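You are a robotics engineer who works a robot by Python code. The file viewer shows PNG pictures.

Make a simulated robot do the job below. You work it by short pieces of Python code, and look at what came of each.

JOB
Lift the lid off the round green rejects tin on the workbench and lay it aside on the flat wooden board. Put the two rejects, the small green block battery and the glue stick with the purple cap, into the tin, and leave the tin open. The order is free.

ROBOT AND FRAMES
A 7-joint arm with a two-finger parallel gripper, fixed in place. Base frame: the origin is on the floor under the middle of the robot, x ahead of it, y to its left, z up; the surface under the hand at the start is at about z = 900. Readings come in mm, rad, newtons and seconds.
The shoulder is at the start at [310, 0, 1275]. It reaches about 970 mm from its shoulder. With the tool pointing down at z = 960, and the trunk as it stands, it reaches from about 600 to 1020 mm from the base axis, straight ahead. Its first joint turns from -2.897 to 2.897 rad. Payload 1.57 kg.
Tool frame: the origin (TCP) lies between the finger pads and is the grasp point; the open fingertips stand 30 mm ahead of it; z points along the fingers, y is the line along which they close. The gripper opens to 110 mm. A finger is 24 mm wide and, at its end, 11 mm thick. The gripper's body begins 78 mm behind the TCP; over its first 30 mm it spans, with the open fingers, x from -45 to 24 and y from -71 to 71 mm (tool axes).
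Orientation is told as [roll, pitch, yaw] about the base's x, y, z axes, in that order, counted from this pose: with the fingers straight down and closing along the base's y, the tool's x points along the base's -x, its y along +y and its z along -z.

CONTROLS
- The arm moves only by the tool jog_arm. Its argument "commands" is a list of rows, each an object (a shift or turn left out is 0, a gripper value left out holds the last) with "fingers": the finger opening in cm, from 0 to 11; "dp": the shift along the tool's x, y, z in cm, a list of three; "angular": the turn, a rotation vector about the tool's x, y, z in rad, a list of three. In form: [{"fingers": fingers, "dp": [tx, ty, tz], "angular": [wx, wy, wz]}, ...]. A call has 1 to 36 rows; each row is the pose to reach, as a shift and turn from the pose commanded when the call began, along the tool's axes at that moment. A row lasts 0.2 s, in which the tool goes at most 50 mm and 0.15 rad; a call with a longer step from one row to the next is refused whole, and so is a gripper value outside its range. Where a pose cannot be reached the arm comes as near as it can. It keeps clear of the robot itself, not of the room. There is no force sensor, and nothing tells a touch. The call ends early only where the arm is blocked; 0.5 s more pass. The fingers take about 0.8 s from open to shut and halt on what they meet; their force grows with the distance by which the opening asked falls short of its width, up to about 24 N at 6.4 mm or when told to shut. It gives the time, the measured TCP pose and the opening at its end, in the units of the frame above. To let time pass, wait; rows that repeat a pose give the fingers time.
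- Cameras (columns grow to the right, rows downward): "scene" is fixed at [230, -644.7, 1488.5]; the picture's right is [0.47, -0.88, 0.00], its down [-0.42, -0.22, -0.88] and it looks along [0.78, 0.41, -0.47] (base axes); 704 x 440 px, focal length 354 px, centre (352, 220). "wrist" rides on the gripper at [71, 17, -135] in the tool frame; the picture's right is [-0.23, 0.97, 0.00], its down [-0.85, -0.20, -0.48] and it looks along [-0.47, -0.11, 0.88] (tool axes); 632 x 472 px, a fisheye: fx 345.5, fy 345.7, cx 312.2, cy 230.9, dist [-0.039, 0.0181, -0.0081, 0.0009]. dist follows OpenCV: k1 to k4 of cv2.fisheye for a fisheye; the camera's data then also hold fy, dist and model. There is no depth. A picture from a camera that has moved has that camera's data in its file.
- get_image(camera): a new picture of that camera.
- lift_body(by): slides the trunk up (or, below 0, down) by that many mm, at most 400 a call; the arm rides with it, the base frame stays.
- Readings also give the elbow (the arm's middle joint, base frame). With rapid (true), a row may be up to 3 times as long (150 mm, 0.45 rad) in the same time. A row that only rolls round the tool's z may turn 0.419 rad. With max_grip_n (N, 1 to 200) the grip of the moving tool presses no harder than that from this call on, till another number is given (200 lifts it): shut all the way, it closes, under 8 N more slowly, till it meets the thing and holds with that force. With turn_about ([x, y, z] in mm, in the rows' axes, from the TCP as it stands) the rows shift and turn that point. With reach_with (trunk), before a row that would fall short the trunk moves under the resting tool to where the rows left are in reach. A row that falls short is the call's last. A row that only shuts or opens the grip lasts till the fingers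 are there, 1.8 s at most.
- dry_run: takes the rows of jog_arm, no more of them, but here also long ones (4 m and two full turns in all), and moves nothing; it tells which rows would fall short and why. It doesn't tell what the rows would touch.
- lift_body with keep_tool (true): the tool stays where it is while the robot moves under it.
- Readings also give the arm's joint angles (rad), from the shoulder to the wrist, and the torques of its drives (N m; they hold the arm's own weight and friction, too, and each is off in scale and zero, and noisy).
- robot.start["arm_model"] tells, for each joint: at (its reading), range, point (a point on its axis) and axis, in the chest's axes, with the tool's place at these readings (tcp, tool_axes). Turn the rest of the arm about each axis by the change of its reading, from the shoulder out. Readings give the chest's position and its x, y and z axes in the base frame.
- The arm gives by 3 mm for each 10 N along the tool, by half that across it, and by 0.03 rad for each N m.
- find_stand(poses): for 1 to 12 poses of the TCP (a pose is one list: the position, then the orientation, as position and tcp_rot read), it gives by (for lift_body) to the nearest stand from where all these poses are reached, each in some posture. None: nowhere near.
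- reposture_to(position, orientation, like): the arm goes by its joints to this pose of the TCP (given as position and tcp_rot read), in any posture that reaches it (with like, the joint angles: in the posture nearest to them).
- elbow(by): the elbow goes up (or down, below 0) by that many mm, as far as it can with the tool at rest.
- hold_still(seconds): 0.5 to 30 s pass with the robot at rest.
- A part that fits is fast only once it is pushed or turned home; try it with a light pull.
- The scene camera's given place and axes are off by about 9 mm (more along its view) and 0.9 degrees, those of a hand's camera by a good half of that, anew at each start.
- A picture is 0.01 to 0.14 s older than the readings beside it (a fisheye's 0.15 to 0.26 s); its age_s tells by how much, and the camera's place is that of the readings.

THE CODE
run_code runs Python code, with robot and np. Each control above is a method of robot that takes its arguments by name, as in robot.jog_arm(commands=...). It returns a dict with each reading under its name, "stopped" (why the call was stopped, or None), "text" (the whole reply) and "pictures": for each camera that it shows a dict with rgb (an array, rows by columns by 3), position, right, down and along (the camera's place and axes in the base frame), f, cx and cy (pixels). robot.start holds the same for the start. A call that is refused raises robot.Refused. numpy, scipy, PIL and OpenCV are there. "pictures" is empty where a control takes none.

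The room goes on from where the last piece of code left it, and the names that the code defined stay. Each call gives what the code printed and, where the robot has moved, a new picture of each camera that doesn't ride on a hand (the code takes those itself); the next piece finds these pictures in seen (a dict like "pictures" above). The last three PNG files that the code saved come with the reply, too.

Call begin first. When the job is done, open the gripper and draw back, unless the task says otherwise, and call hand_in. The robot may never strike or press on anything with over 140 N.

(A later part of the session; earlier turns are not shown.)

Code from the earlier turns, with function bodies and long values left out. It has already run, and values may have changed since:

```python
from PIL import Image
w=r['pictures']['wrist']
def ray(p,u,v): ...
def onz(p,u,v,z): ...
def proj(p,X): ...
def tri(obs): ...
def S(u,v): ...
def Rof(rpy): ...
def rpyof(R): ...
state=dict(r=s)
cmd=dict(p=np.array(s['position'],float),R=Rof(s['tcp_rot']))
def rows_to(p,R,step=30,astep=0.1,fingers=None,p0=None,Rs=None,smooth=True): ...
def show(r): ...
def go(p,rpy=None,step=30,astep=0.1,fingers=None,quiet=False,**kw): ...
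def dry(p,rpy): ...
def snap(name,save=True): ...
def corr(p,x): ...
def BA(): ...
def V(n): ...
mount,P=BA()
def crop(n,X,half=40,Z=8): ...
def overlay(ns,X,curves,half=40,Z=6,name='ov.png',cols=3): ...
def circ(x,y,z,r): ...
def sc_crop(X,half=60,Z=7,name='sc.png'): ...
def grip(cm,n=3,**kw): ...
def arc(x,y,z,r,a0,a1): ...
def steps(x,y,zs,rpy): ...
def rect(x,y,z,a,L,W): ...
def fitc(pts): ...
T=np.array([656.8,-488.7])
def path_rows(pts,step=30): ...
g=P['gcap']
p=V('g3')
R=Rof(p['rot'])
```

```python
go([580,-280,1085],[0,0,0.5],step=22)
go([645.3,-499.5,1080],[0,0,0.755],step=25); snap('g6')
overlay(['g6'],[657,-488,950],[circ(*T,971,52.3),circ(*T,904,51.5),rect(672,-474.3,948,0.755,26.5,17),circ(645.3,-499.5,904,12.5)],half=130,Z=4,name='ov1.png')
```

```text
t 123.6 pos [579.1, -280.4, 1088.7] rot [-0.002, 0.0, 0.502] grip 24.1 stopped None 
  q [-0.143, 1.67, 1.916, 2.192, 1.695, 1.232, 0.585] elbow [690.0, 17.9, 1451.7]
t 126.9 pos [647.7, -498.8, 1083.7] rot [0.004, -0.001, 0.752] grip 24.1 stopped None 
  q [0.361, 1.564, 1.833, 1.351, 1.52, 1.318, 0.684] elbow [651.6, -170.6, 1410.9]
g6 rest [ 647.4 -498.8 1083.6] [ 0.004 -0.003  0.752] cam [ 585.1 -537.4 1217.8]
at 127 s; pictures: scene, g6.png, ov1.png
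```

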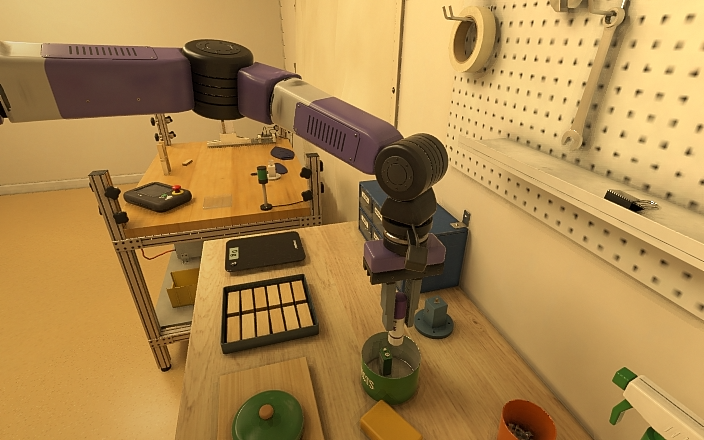

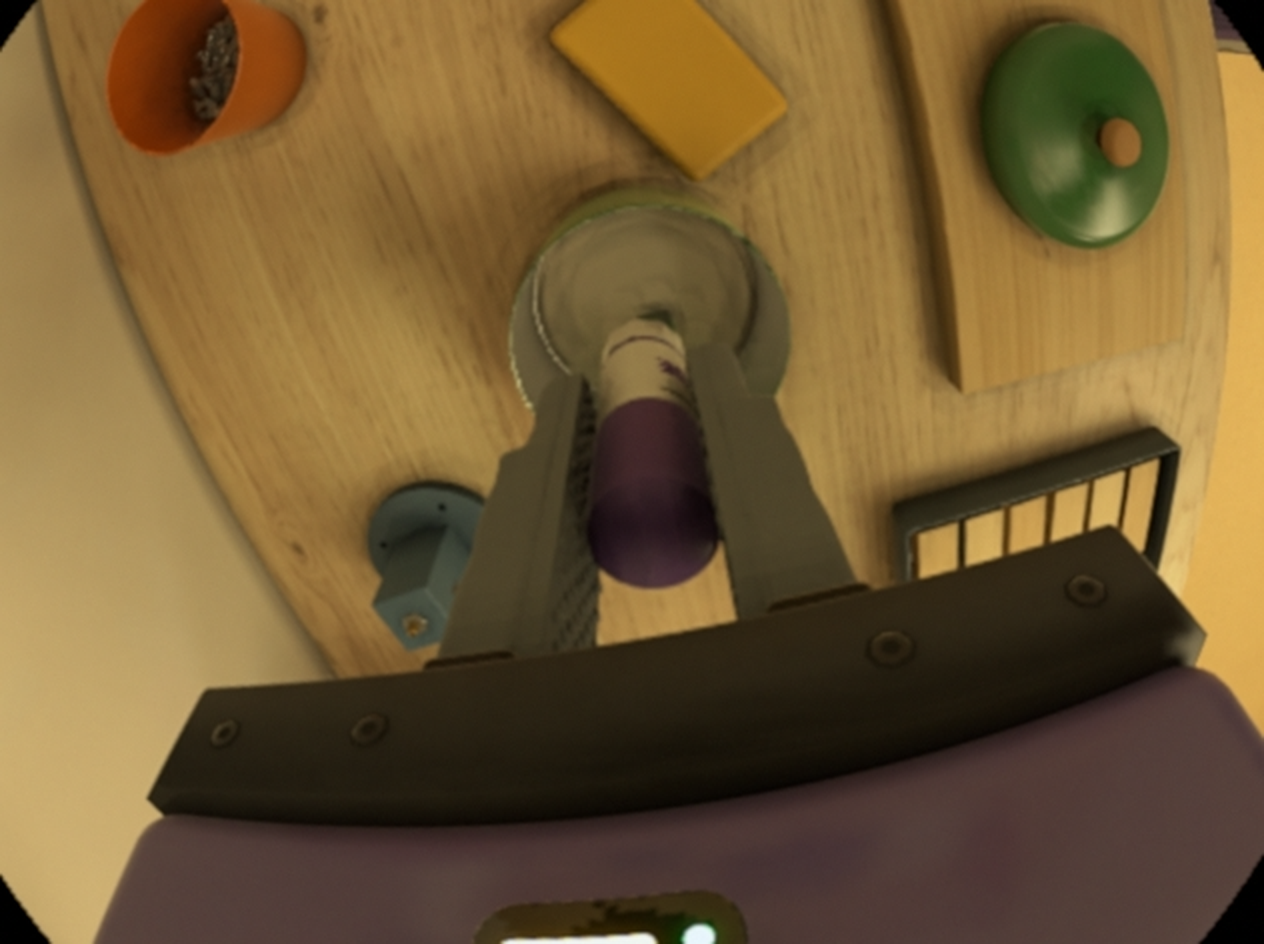

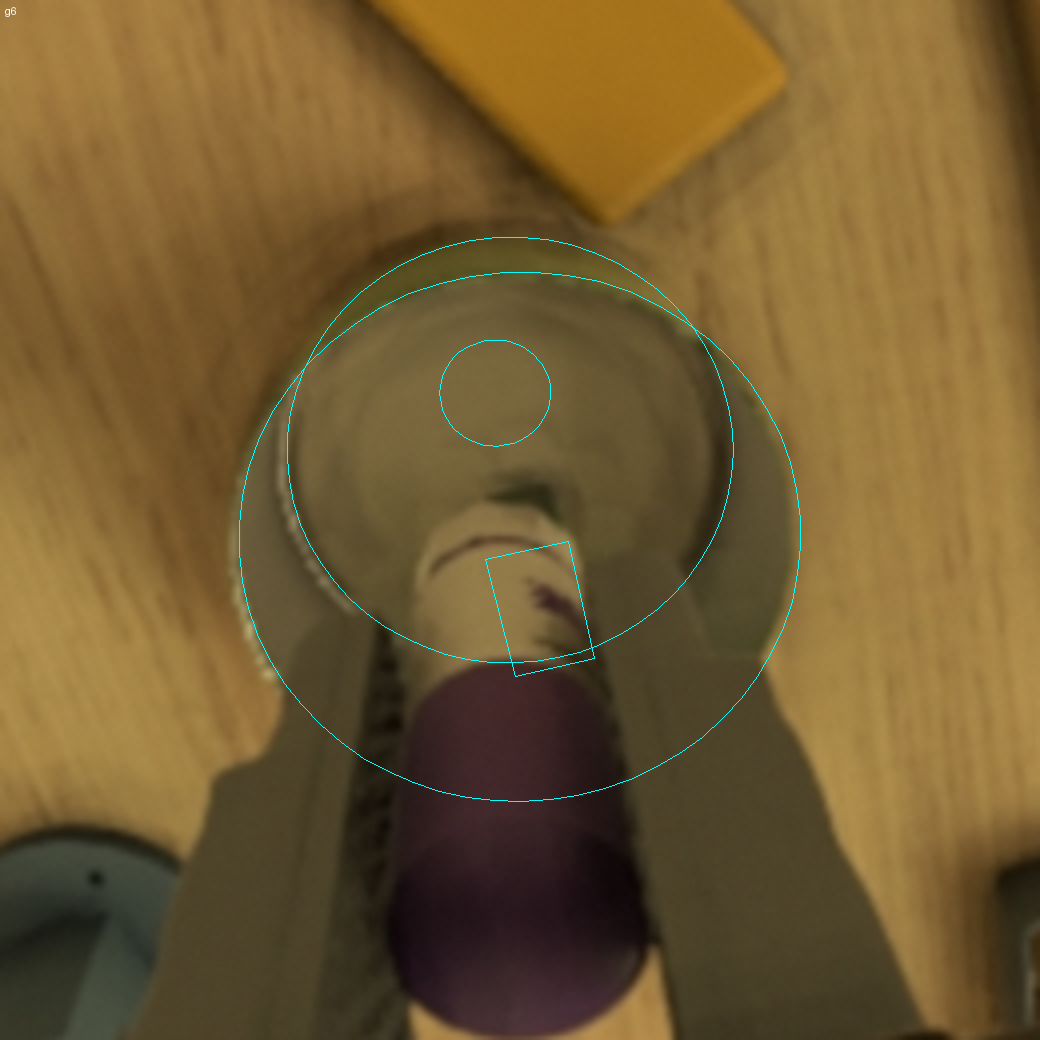

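```python
go([644.6,-499.7,1020],[0,0,0.755],step=14)
go([644.6,-499.7,982],[0,0,0.755],step=8)
steps(644.6,-499.7,[976,973,971,969.5,968,966.5],[0,0,0.755]); snap('g7')
sc_crop([657,-488,960],half=55,Z=8);
```

```text
t 129.2 pos [646.5, -501.0, 1023.3] rot [0.004, -0.003, 0.752] grip 24.1 stopped None 
  q [0.393, 1.475, 1.885, 1.285, 1.576, 1.248, 0.698] elbow [645.4, -180.7, 1376.0]
t 131.2 pos [644.7, -501.2, 985.8] rot [0.004, -0.003, 0.752] grip 24.1 stopped None 
  q [0.415, 1.419, 1.913, 1.229, 1.606, 1.203, 0.714] elbow [636.6, -182.6, 1352.8]
976 [644.1, -500.8, 979.0] [0.14, 21.26, -9.32, 1.34, -0.18, 0.07, 0.12] 24.1
973 [644.9, -499.9, 975.4] [-0.21, 21.8, -9.07, 1.0, -0.21, 0.06, 0.18] 24.1
971 [644.5, -501.4, 973.0] [0.03, 21.54, -9.28, 0.97, -0.21, 0.07, 0.12] 24.1
969.5 [646.3, -501.4, 973.6] [0.66, 19.65, -7.78, 1.54, -0.32, -0.05, 0.18] 24.1
!! clock: 136.0
position: [646.3, -501.3, 973.6]
tcp_rot: [0.001, -0.002, 0.75]
grip_width: 24.1
joint angles: [0.421, 1.398, 1.92, 1.206, 1.616, 1.187, 0.724]
joint torques: [-0.61, 18.38, -6.61, 1.45, -0.17, 0.29, 0.16]
elbow: [637.3, -181.8, 1345.0]
joints allow a turn about the tool's z of: [2.269, -3.665]
trunk travel left (down, up): [-600.0, 10.0]
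chest position: [310.4, 0.1, 1423.7]
chest axes: [[1.0, 0.0, -0.0005], [0.0, 1.0, 0.0006], [0.0005, -0.0006, 1.0]]
968 [646.3, -501.2, 973.6] [0.1, 18.64, -6.58, 1.18, -0.28, 0.24, 0.15] 24.1
966.5 [644.1, -500.6, 970.4] [1.31, 13.06, -3.98, 1.88, -0.64, 0.03, 0.11] 23.6
g7 rest [ 644.  -500.6  970.3] [-0.009 -0.004  0.76 ] cam [ 579.5 -539.3 1105.1]
at 139 s; pictures: scene, g7.png, sc.png
```

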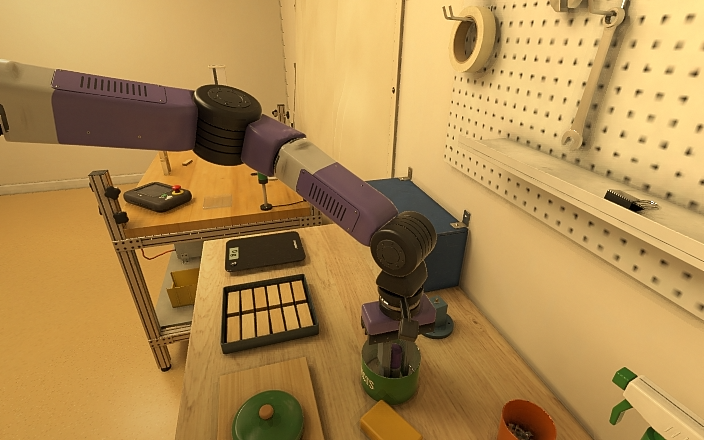

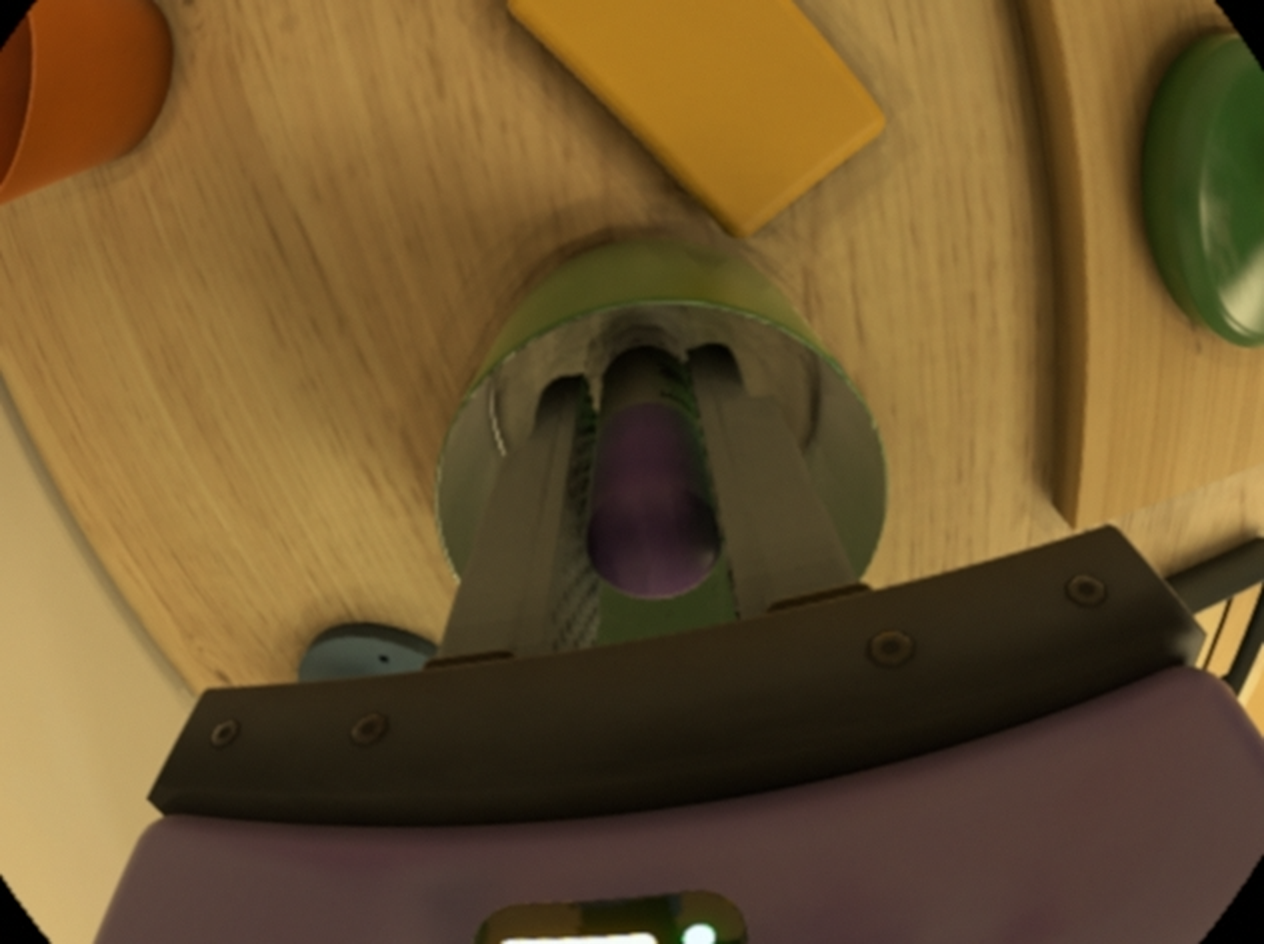

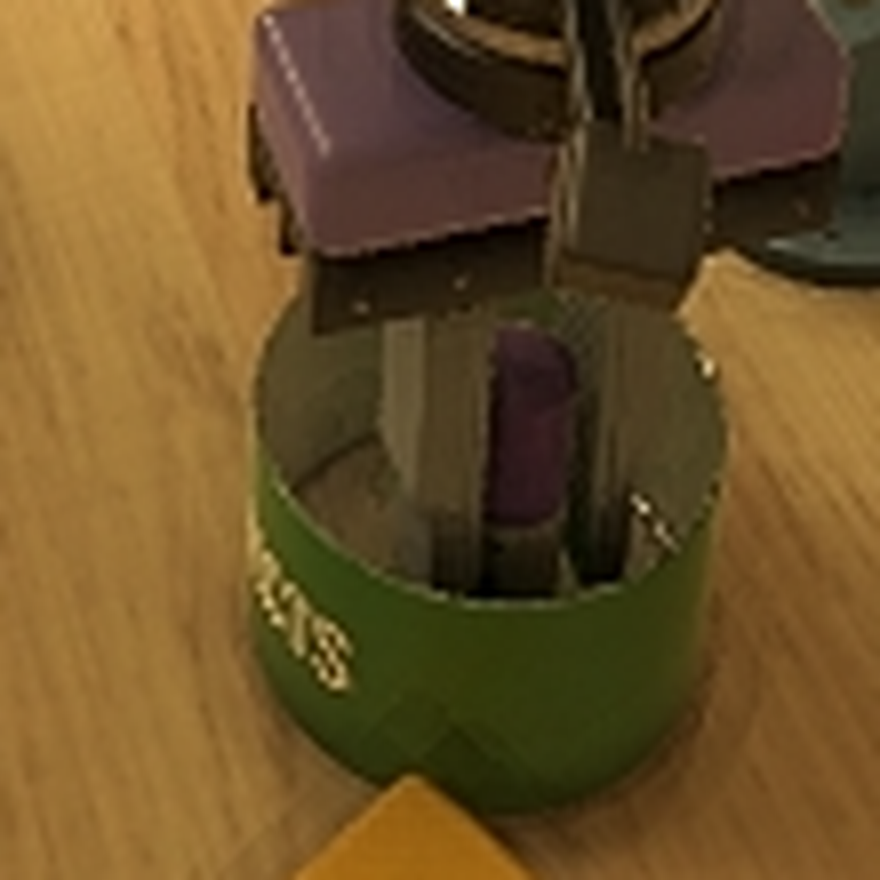

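```python
cmd['p']=np.array([642.9,-498.1,960.9])
r=robot.jog_arm(commands=[dict(dp=[0,0,-0.3]),dict(dp=[0,0,-0.58])]);cmd['p']+=[0,0,5.8]
r=robot.hold_still(seconds=0.5);state['r']=r;print(r['position'],r['tcp_rot'],r['joint torques'],r['grip_width'])
snap('g8');
```

```text
[643.5, -499.4, 971.2] [-0.002, 0.001, 0.759] [0.1, 19.56, -7.75, 1.25, -0.2, 0.18, 0.18] 23.6
g8 rest [ 643.5 -499.4  971.2] [-0.002  0.001  0.759] cam [ 579.4 -536.7 1106.4]
at 140 s; pictures: scene, g8.png
```

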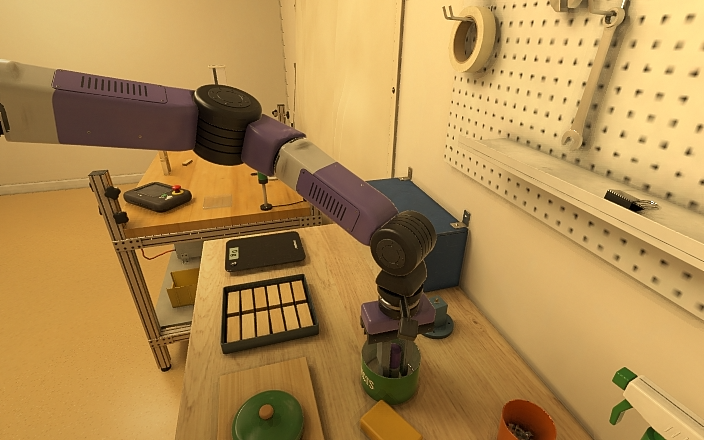

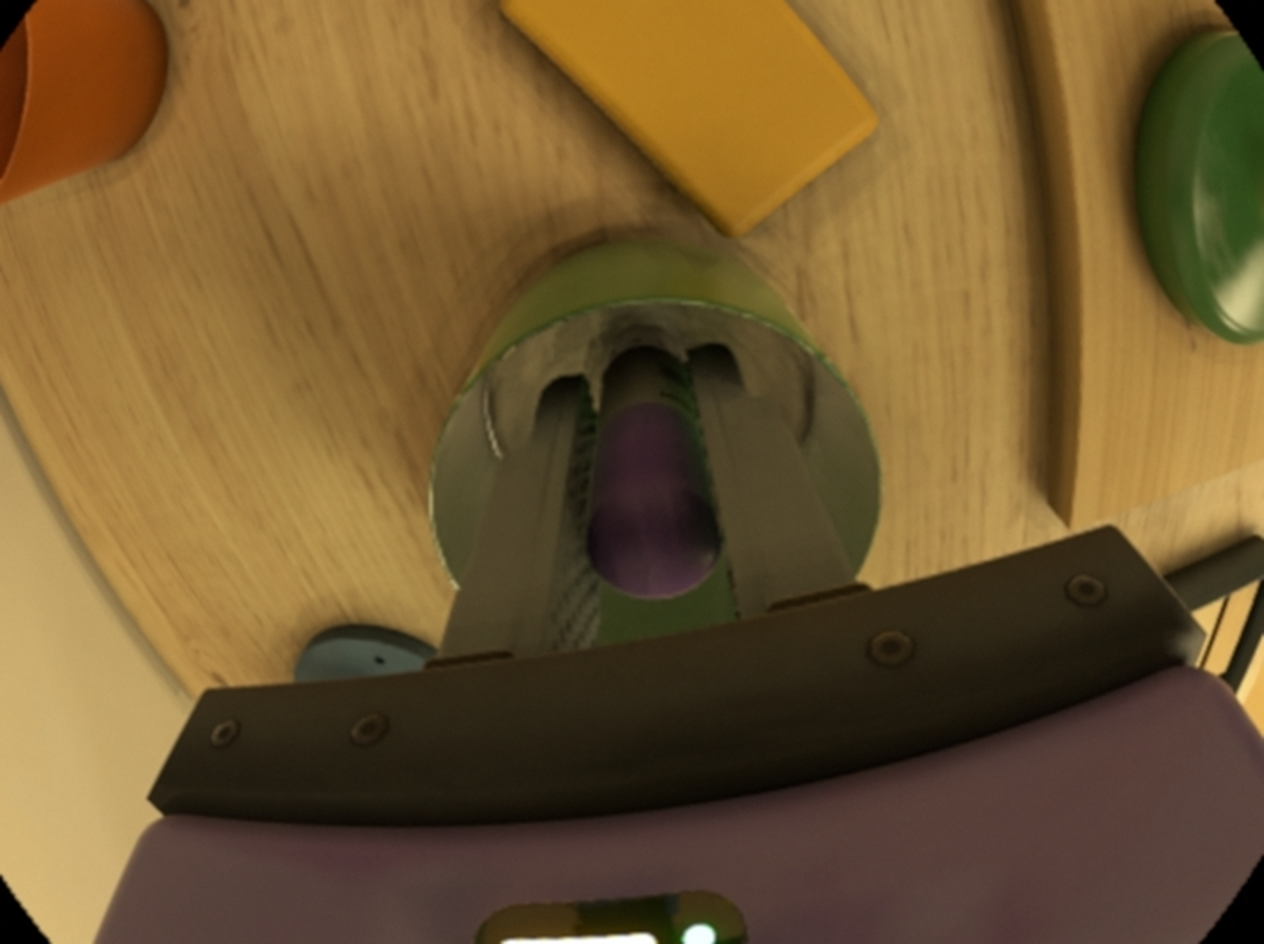

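```python
grip(3.6,n=4); snap('g9')
go(cmd['p']+[0,0,70],None,step=7)
go(cmd['p']+[0,0,60],None,step=20); snap('g10')
sc_crop([657,-488,960],half=55,Z=8);
```

```text
t 141.6 pos [643.6, -499.5, 968.7] rot [-0.001, 0.001, 0.759] grip 36.0 stopped None 
  q [0.417, 1.395, 1.925, 1.215, 1.621, 1.178, 0.709] elbow [636.2, -186.8, 1344.8]
g9 rest [ 643.6 -499.5  968.7] [-0.001  0.001  0.759] cam [ 580.2 -537.8 1104.9]
t 145.0 pos [644.8, -499.2, 1040.6] rot [-0.001, 0.001, 0.759] grip 36.0 stopped None 
  q [0.379, 1.501, 1.874, 1.323, 1.566, 1.26, 0.672] elbow [651.5, -175.9, 1384.9]
t 146.5 pos [644.4, -498.0, 1099.2] rot [-0.001, 0.001, 0.759] grip 36.0 stopped None 
  q [0.349, 1.588, 1.82, 1.384, 1.506, 1.328, 0.658] elbow [652.3, -163.6, 1421.9]
g10 rest [ 644.3 -498.1 1099.1] [-0.001  0.001  0.759] cam [ 580.7 -536.  1235. ]
at 147 s; pictures: scene, g9.png, g10.png, sc.png
```

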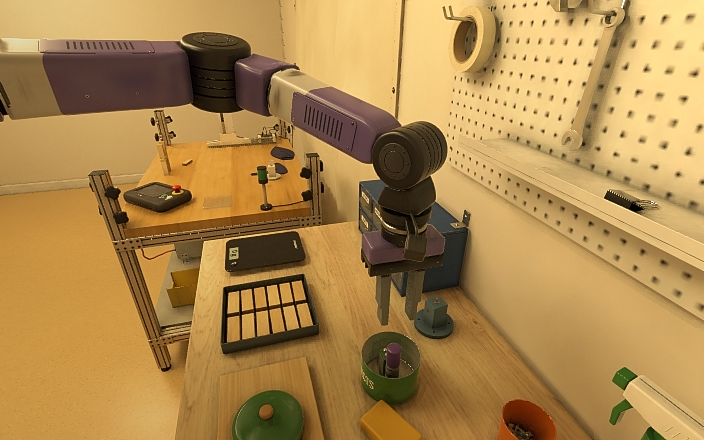

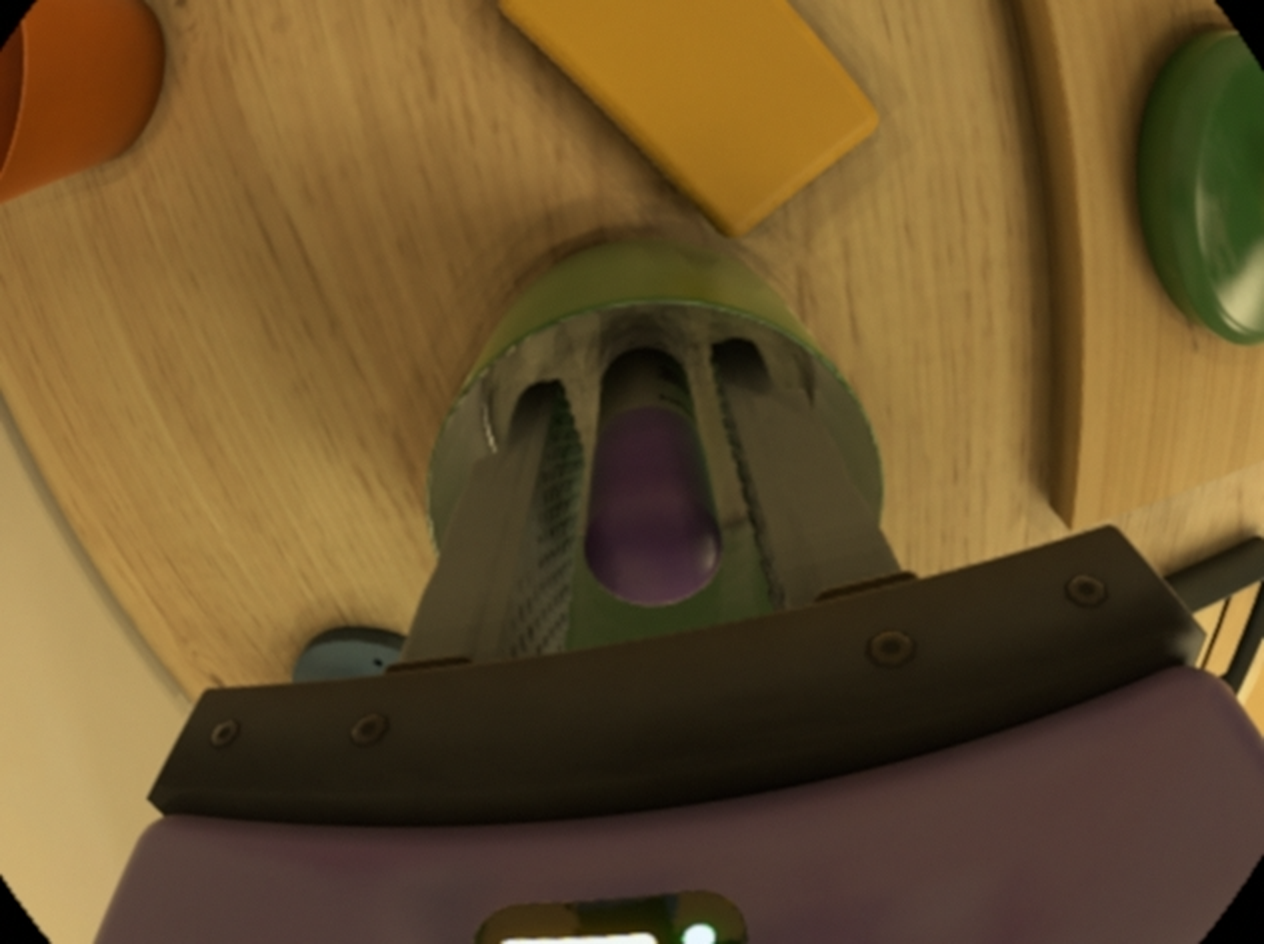

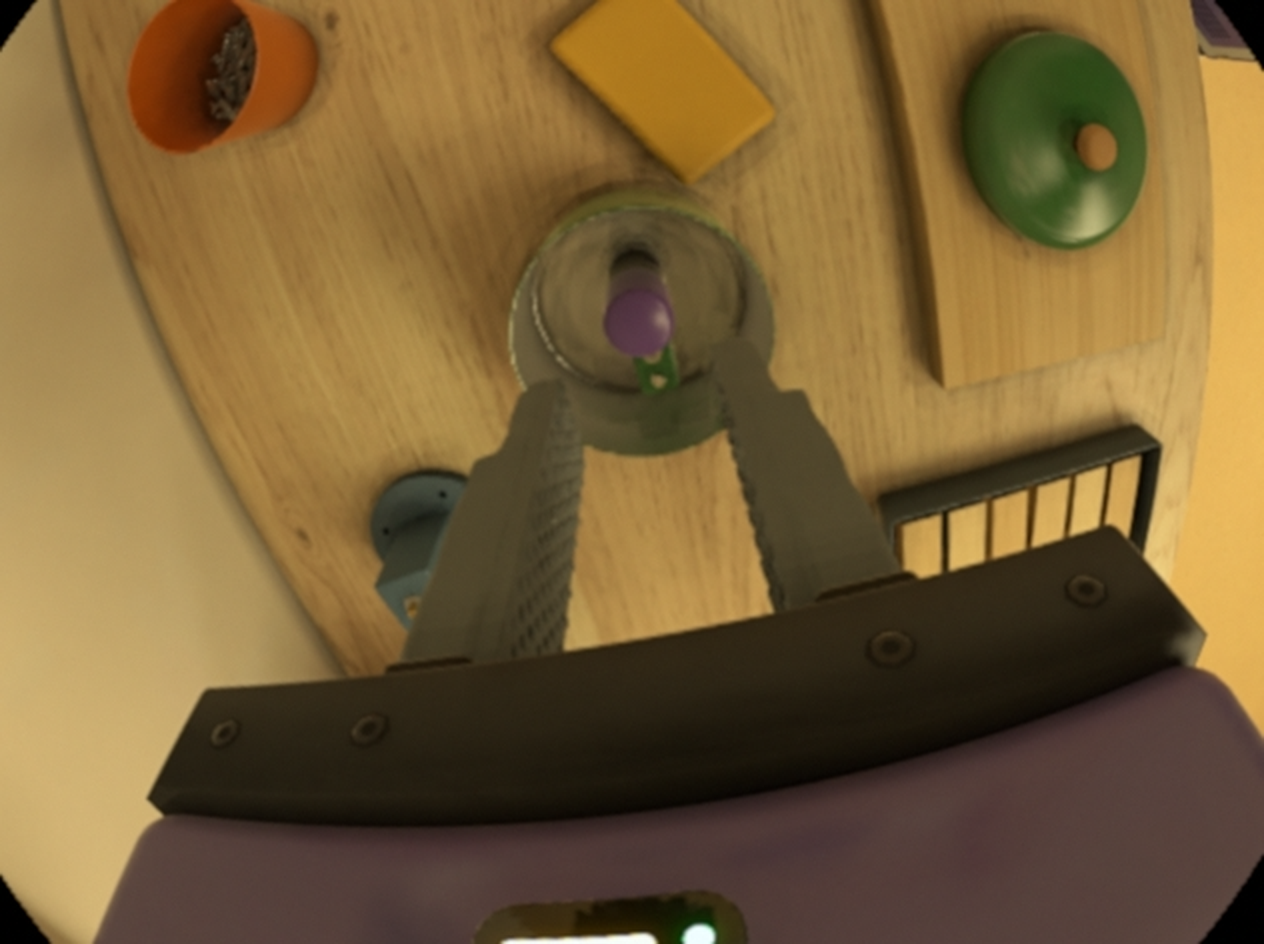

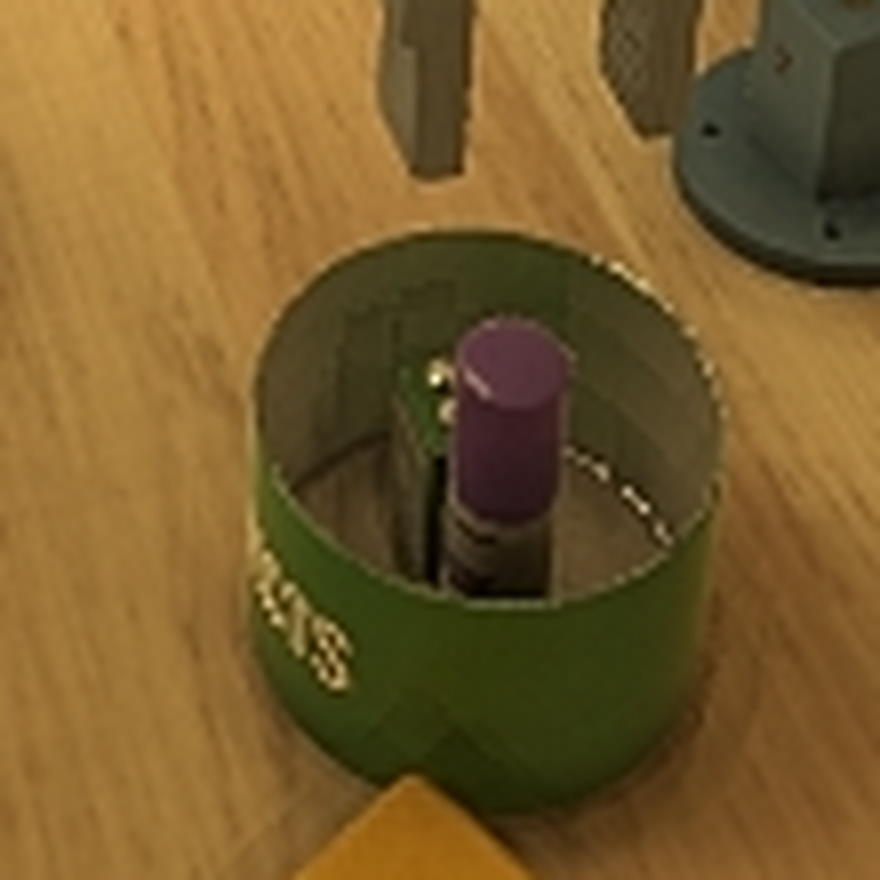

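```python
go([600,-460,1190],[0,0,0.4],step=25,fingers=11)
go([532.7,-445.8,1287],[0,0,0],step=25,fingers=11)
robot.hold_still(seconds=3)
p=snap('end',False)
out=Image.new('RGB',(1264,472));out.paste(Image.fromarray(w['rgb']),(0,0));out.paste(Image.fromarray(p['rgb']),(632,0));out.resize((1896,708),Image.LANCZOS).save('cmp.png')
e=robot.get_image(camera='scene')['pictures']['scene']
Image.fromarray(e['rgb']).crop((150,200,600,440)).resize((1575,840),Image.LANCZOS).save('s1.png')
```

```text
t 149.4 pos [602.7, -459.9, 1193.2] rot [-0.004, -0.001, 0.405] grip 109.9 stopped None 
  q [0.243, 1.735, 1.707, 1.662, 1.422, 1.419, 0.853] elbow [668.5, -124.5, 1482.8]
t 151.2 pos [532.8, -446.4, 1286.2] rot [-0.002, -0.004, 0.003] grip 109.9 stopped None 
  q [0.251, 1.855, 1.539, 1.801, 1.293, 1.534, 1.089] elbow [656.9, -127.7, 1531.4]
end rest [ 533.1 -446.5 1286. ] [-0.002 -0.004  0.005] cam [ 461.9 -430.8 1422. ]
at 155 s; pictures: scene, cmp.png, s1.png
```

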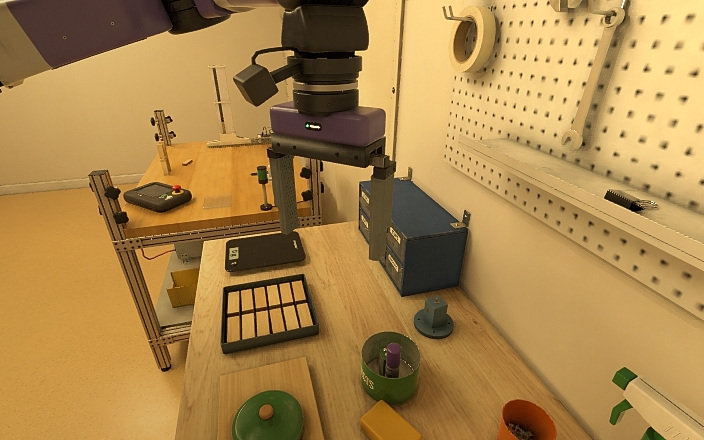

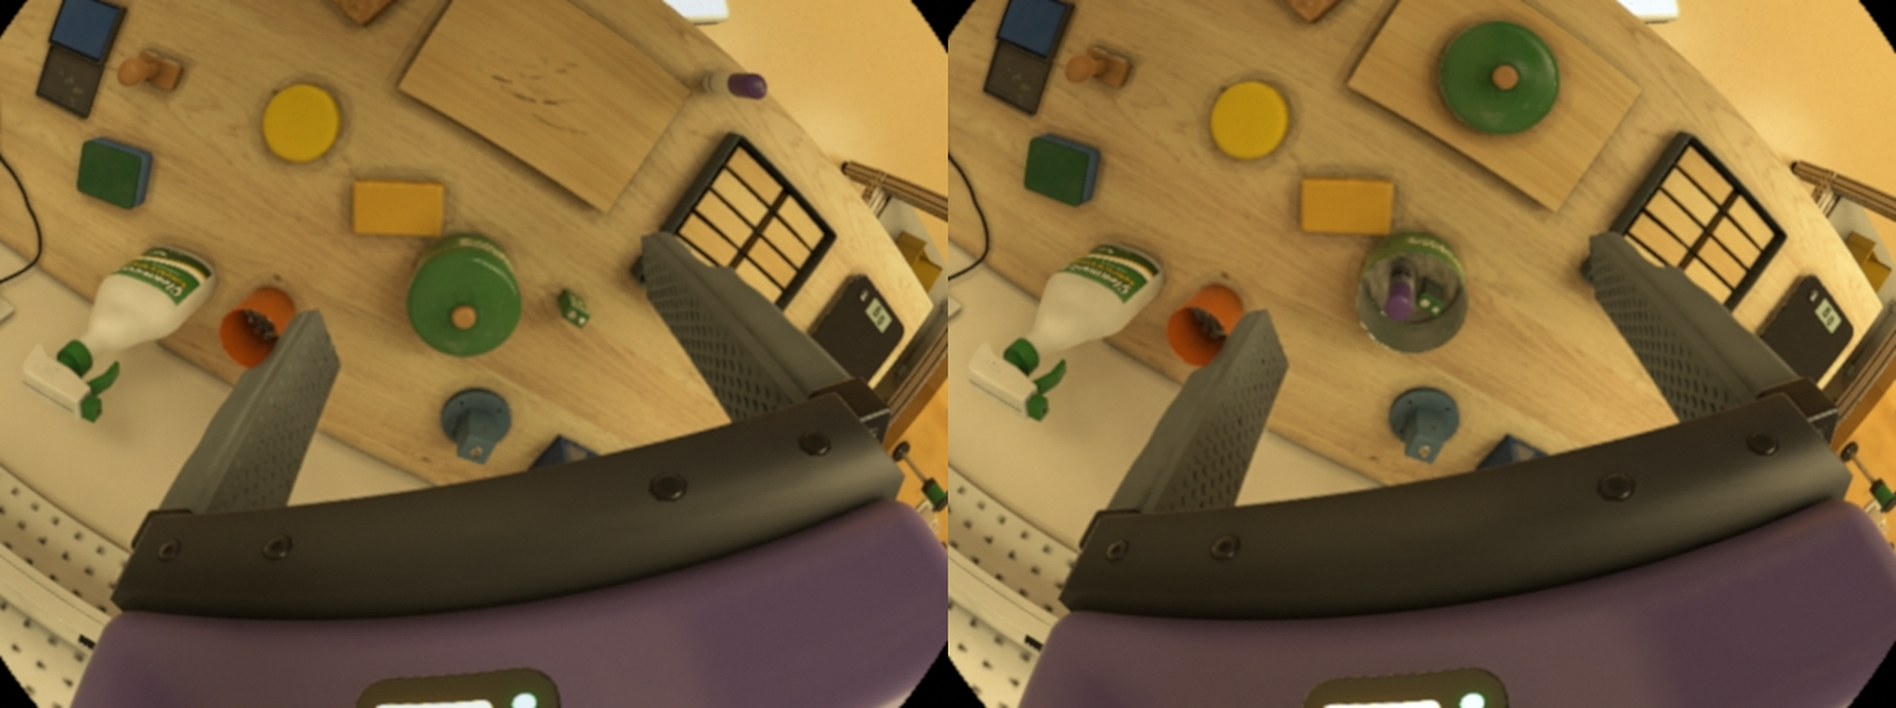

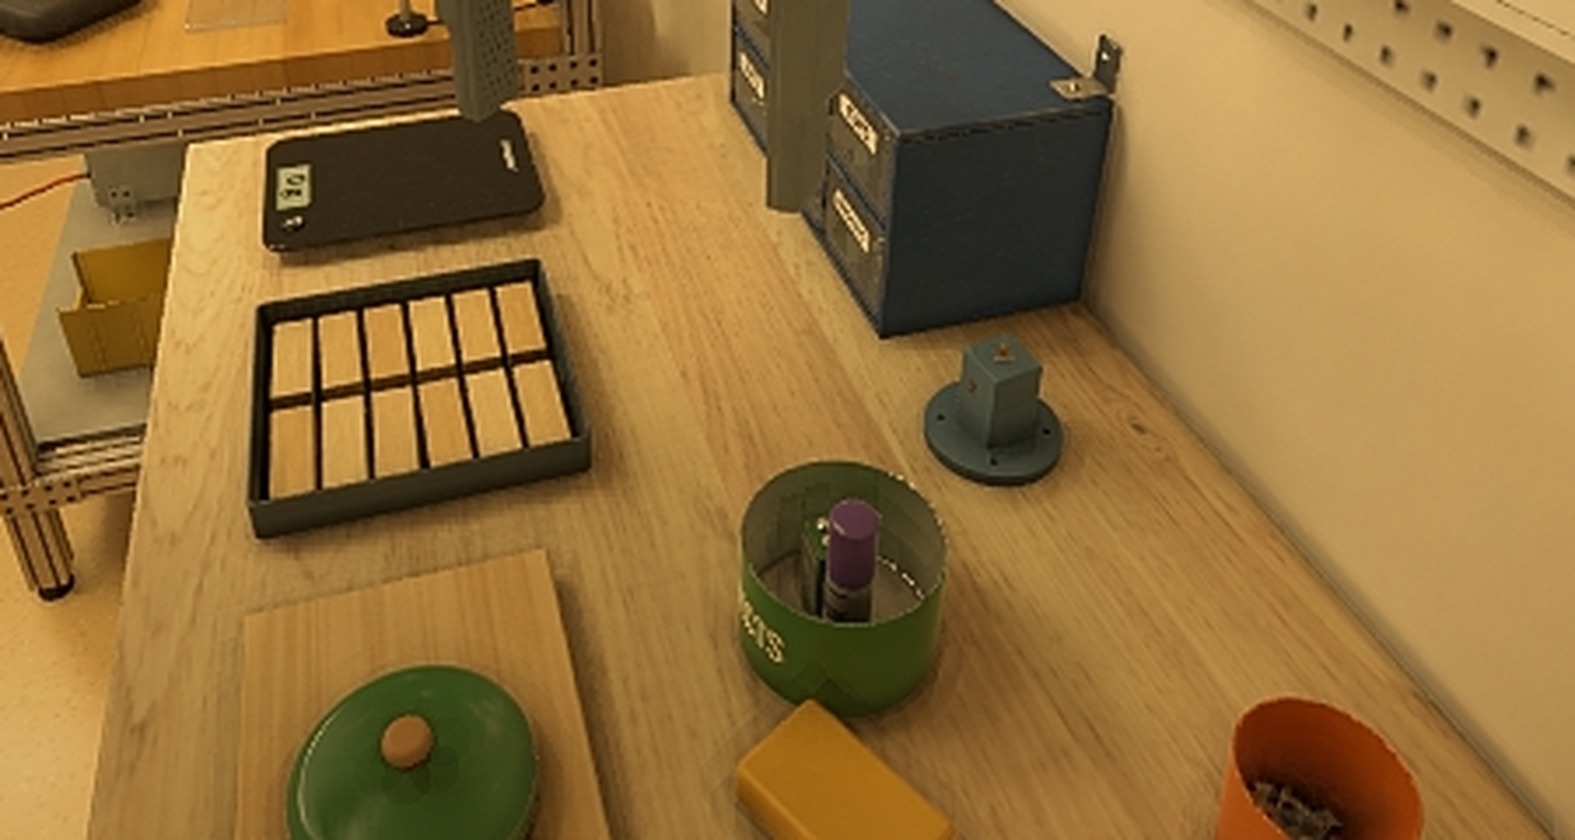

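Request:
hand_in()

```text
Handed in.
```

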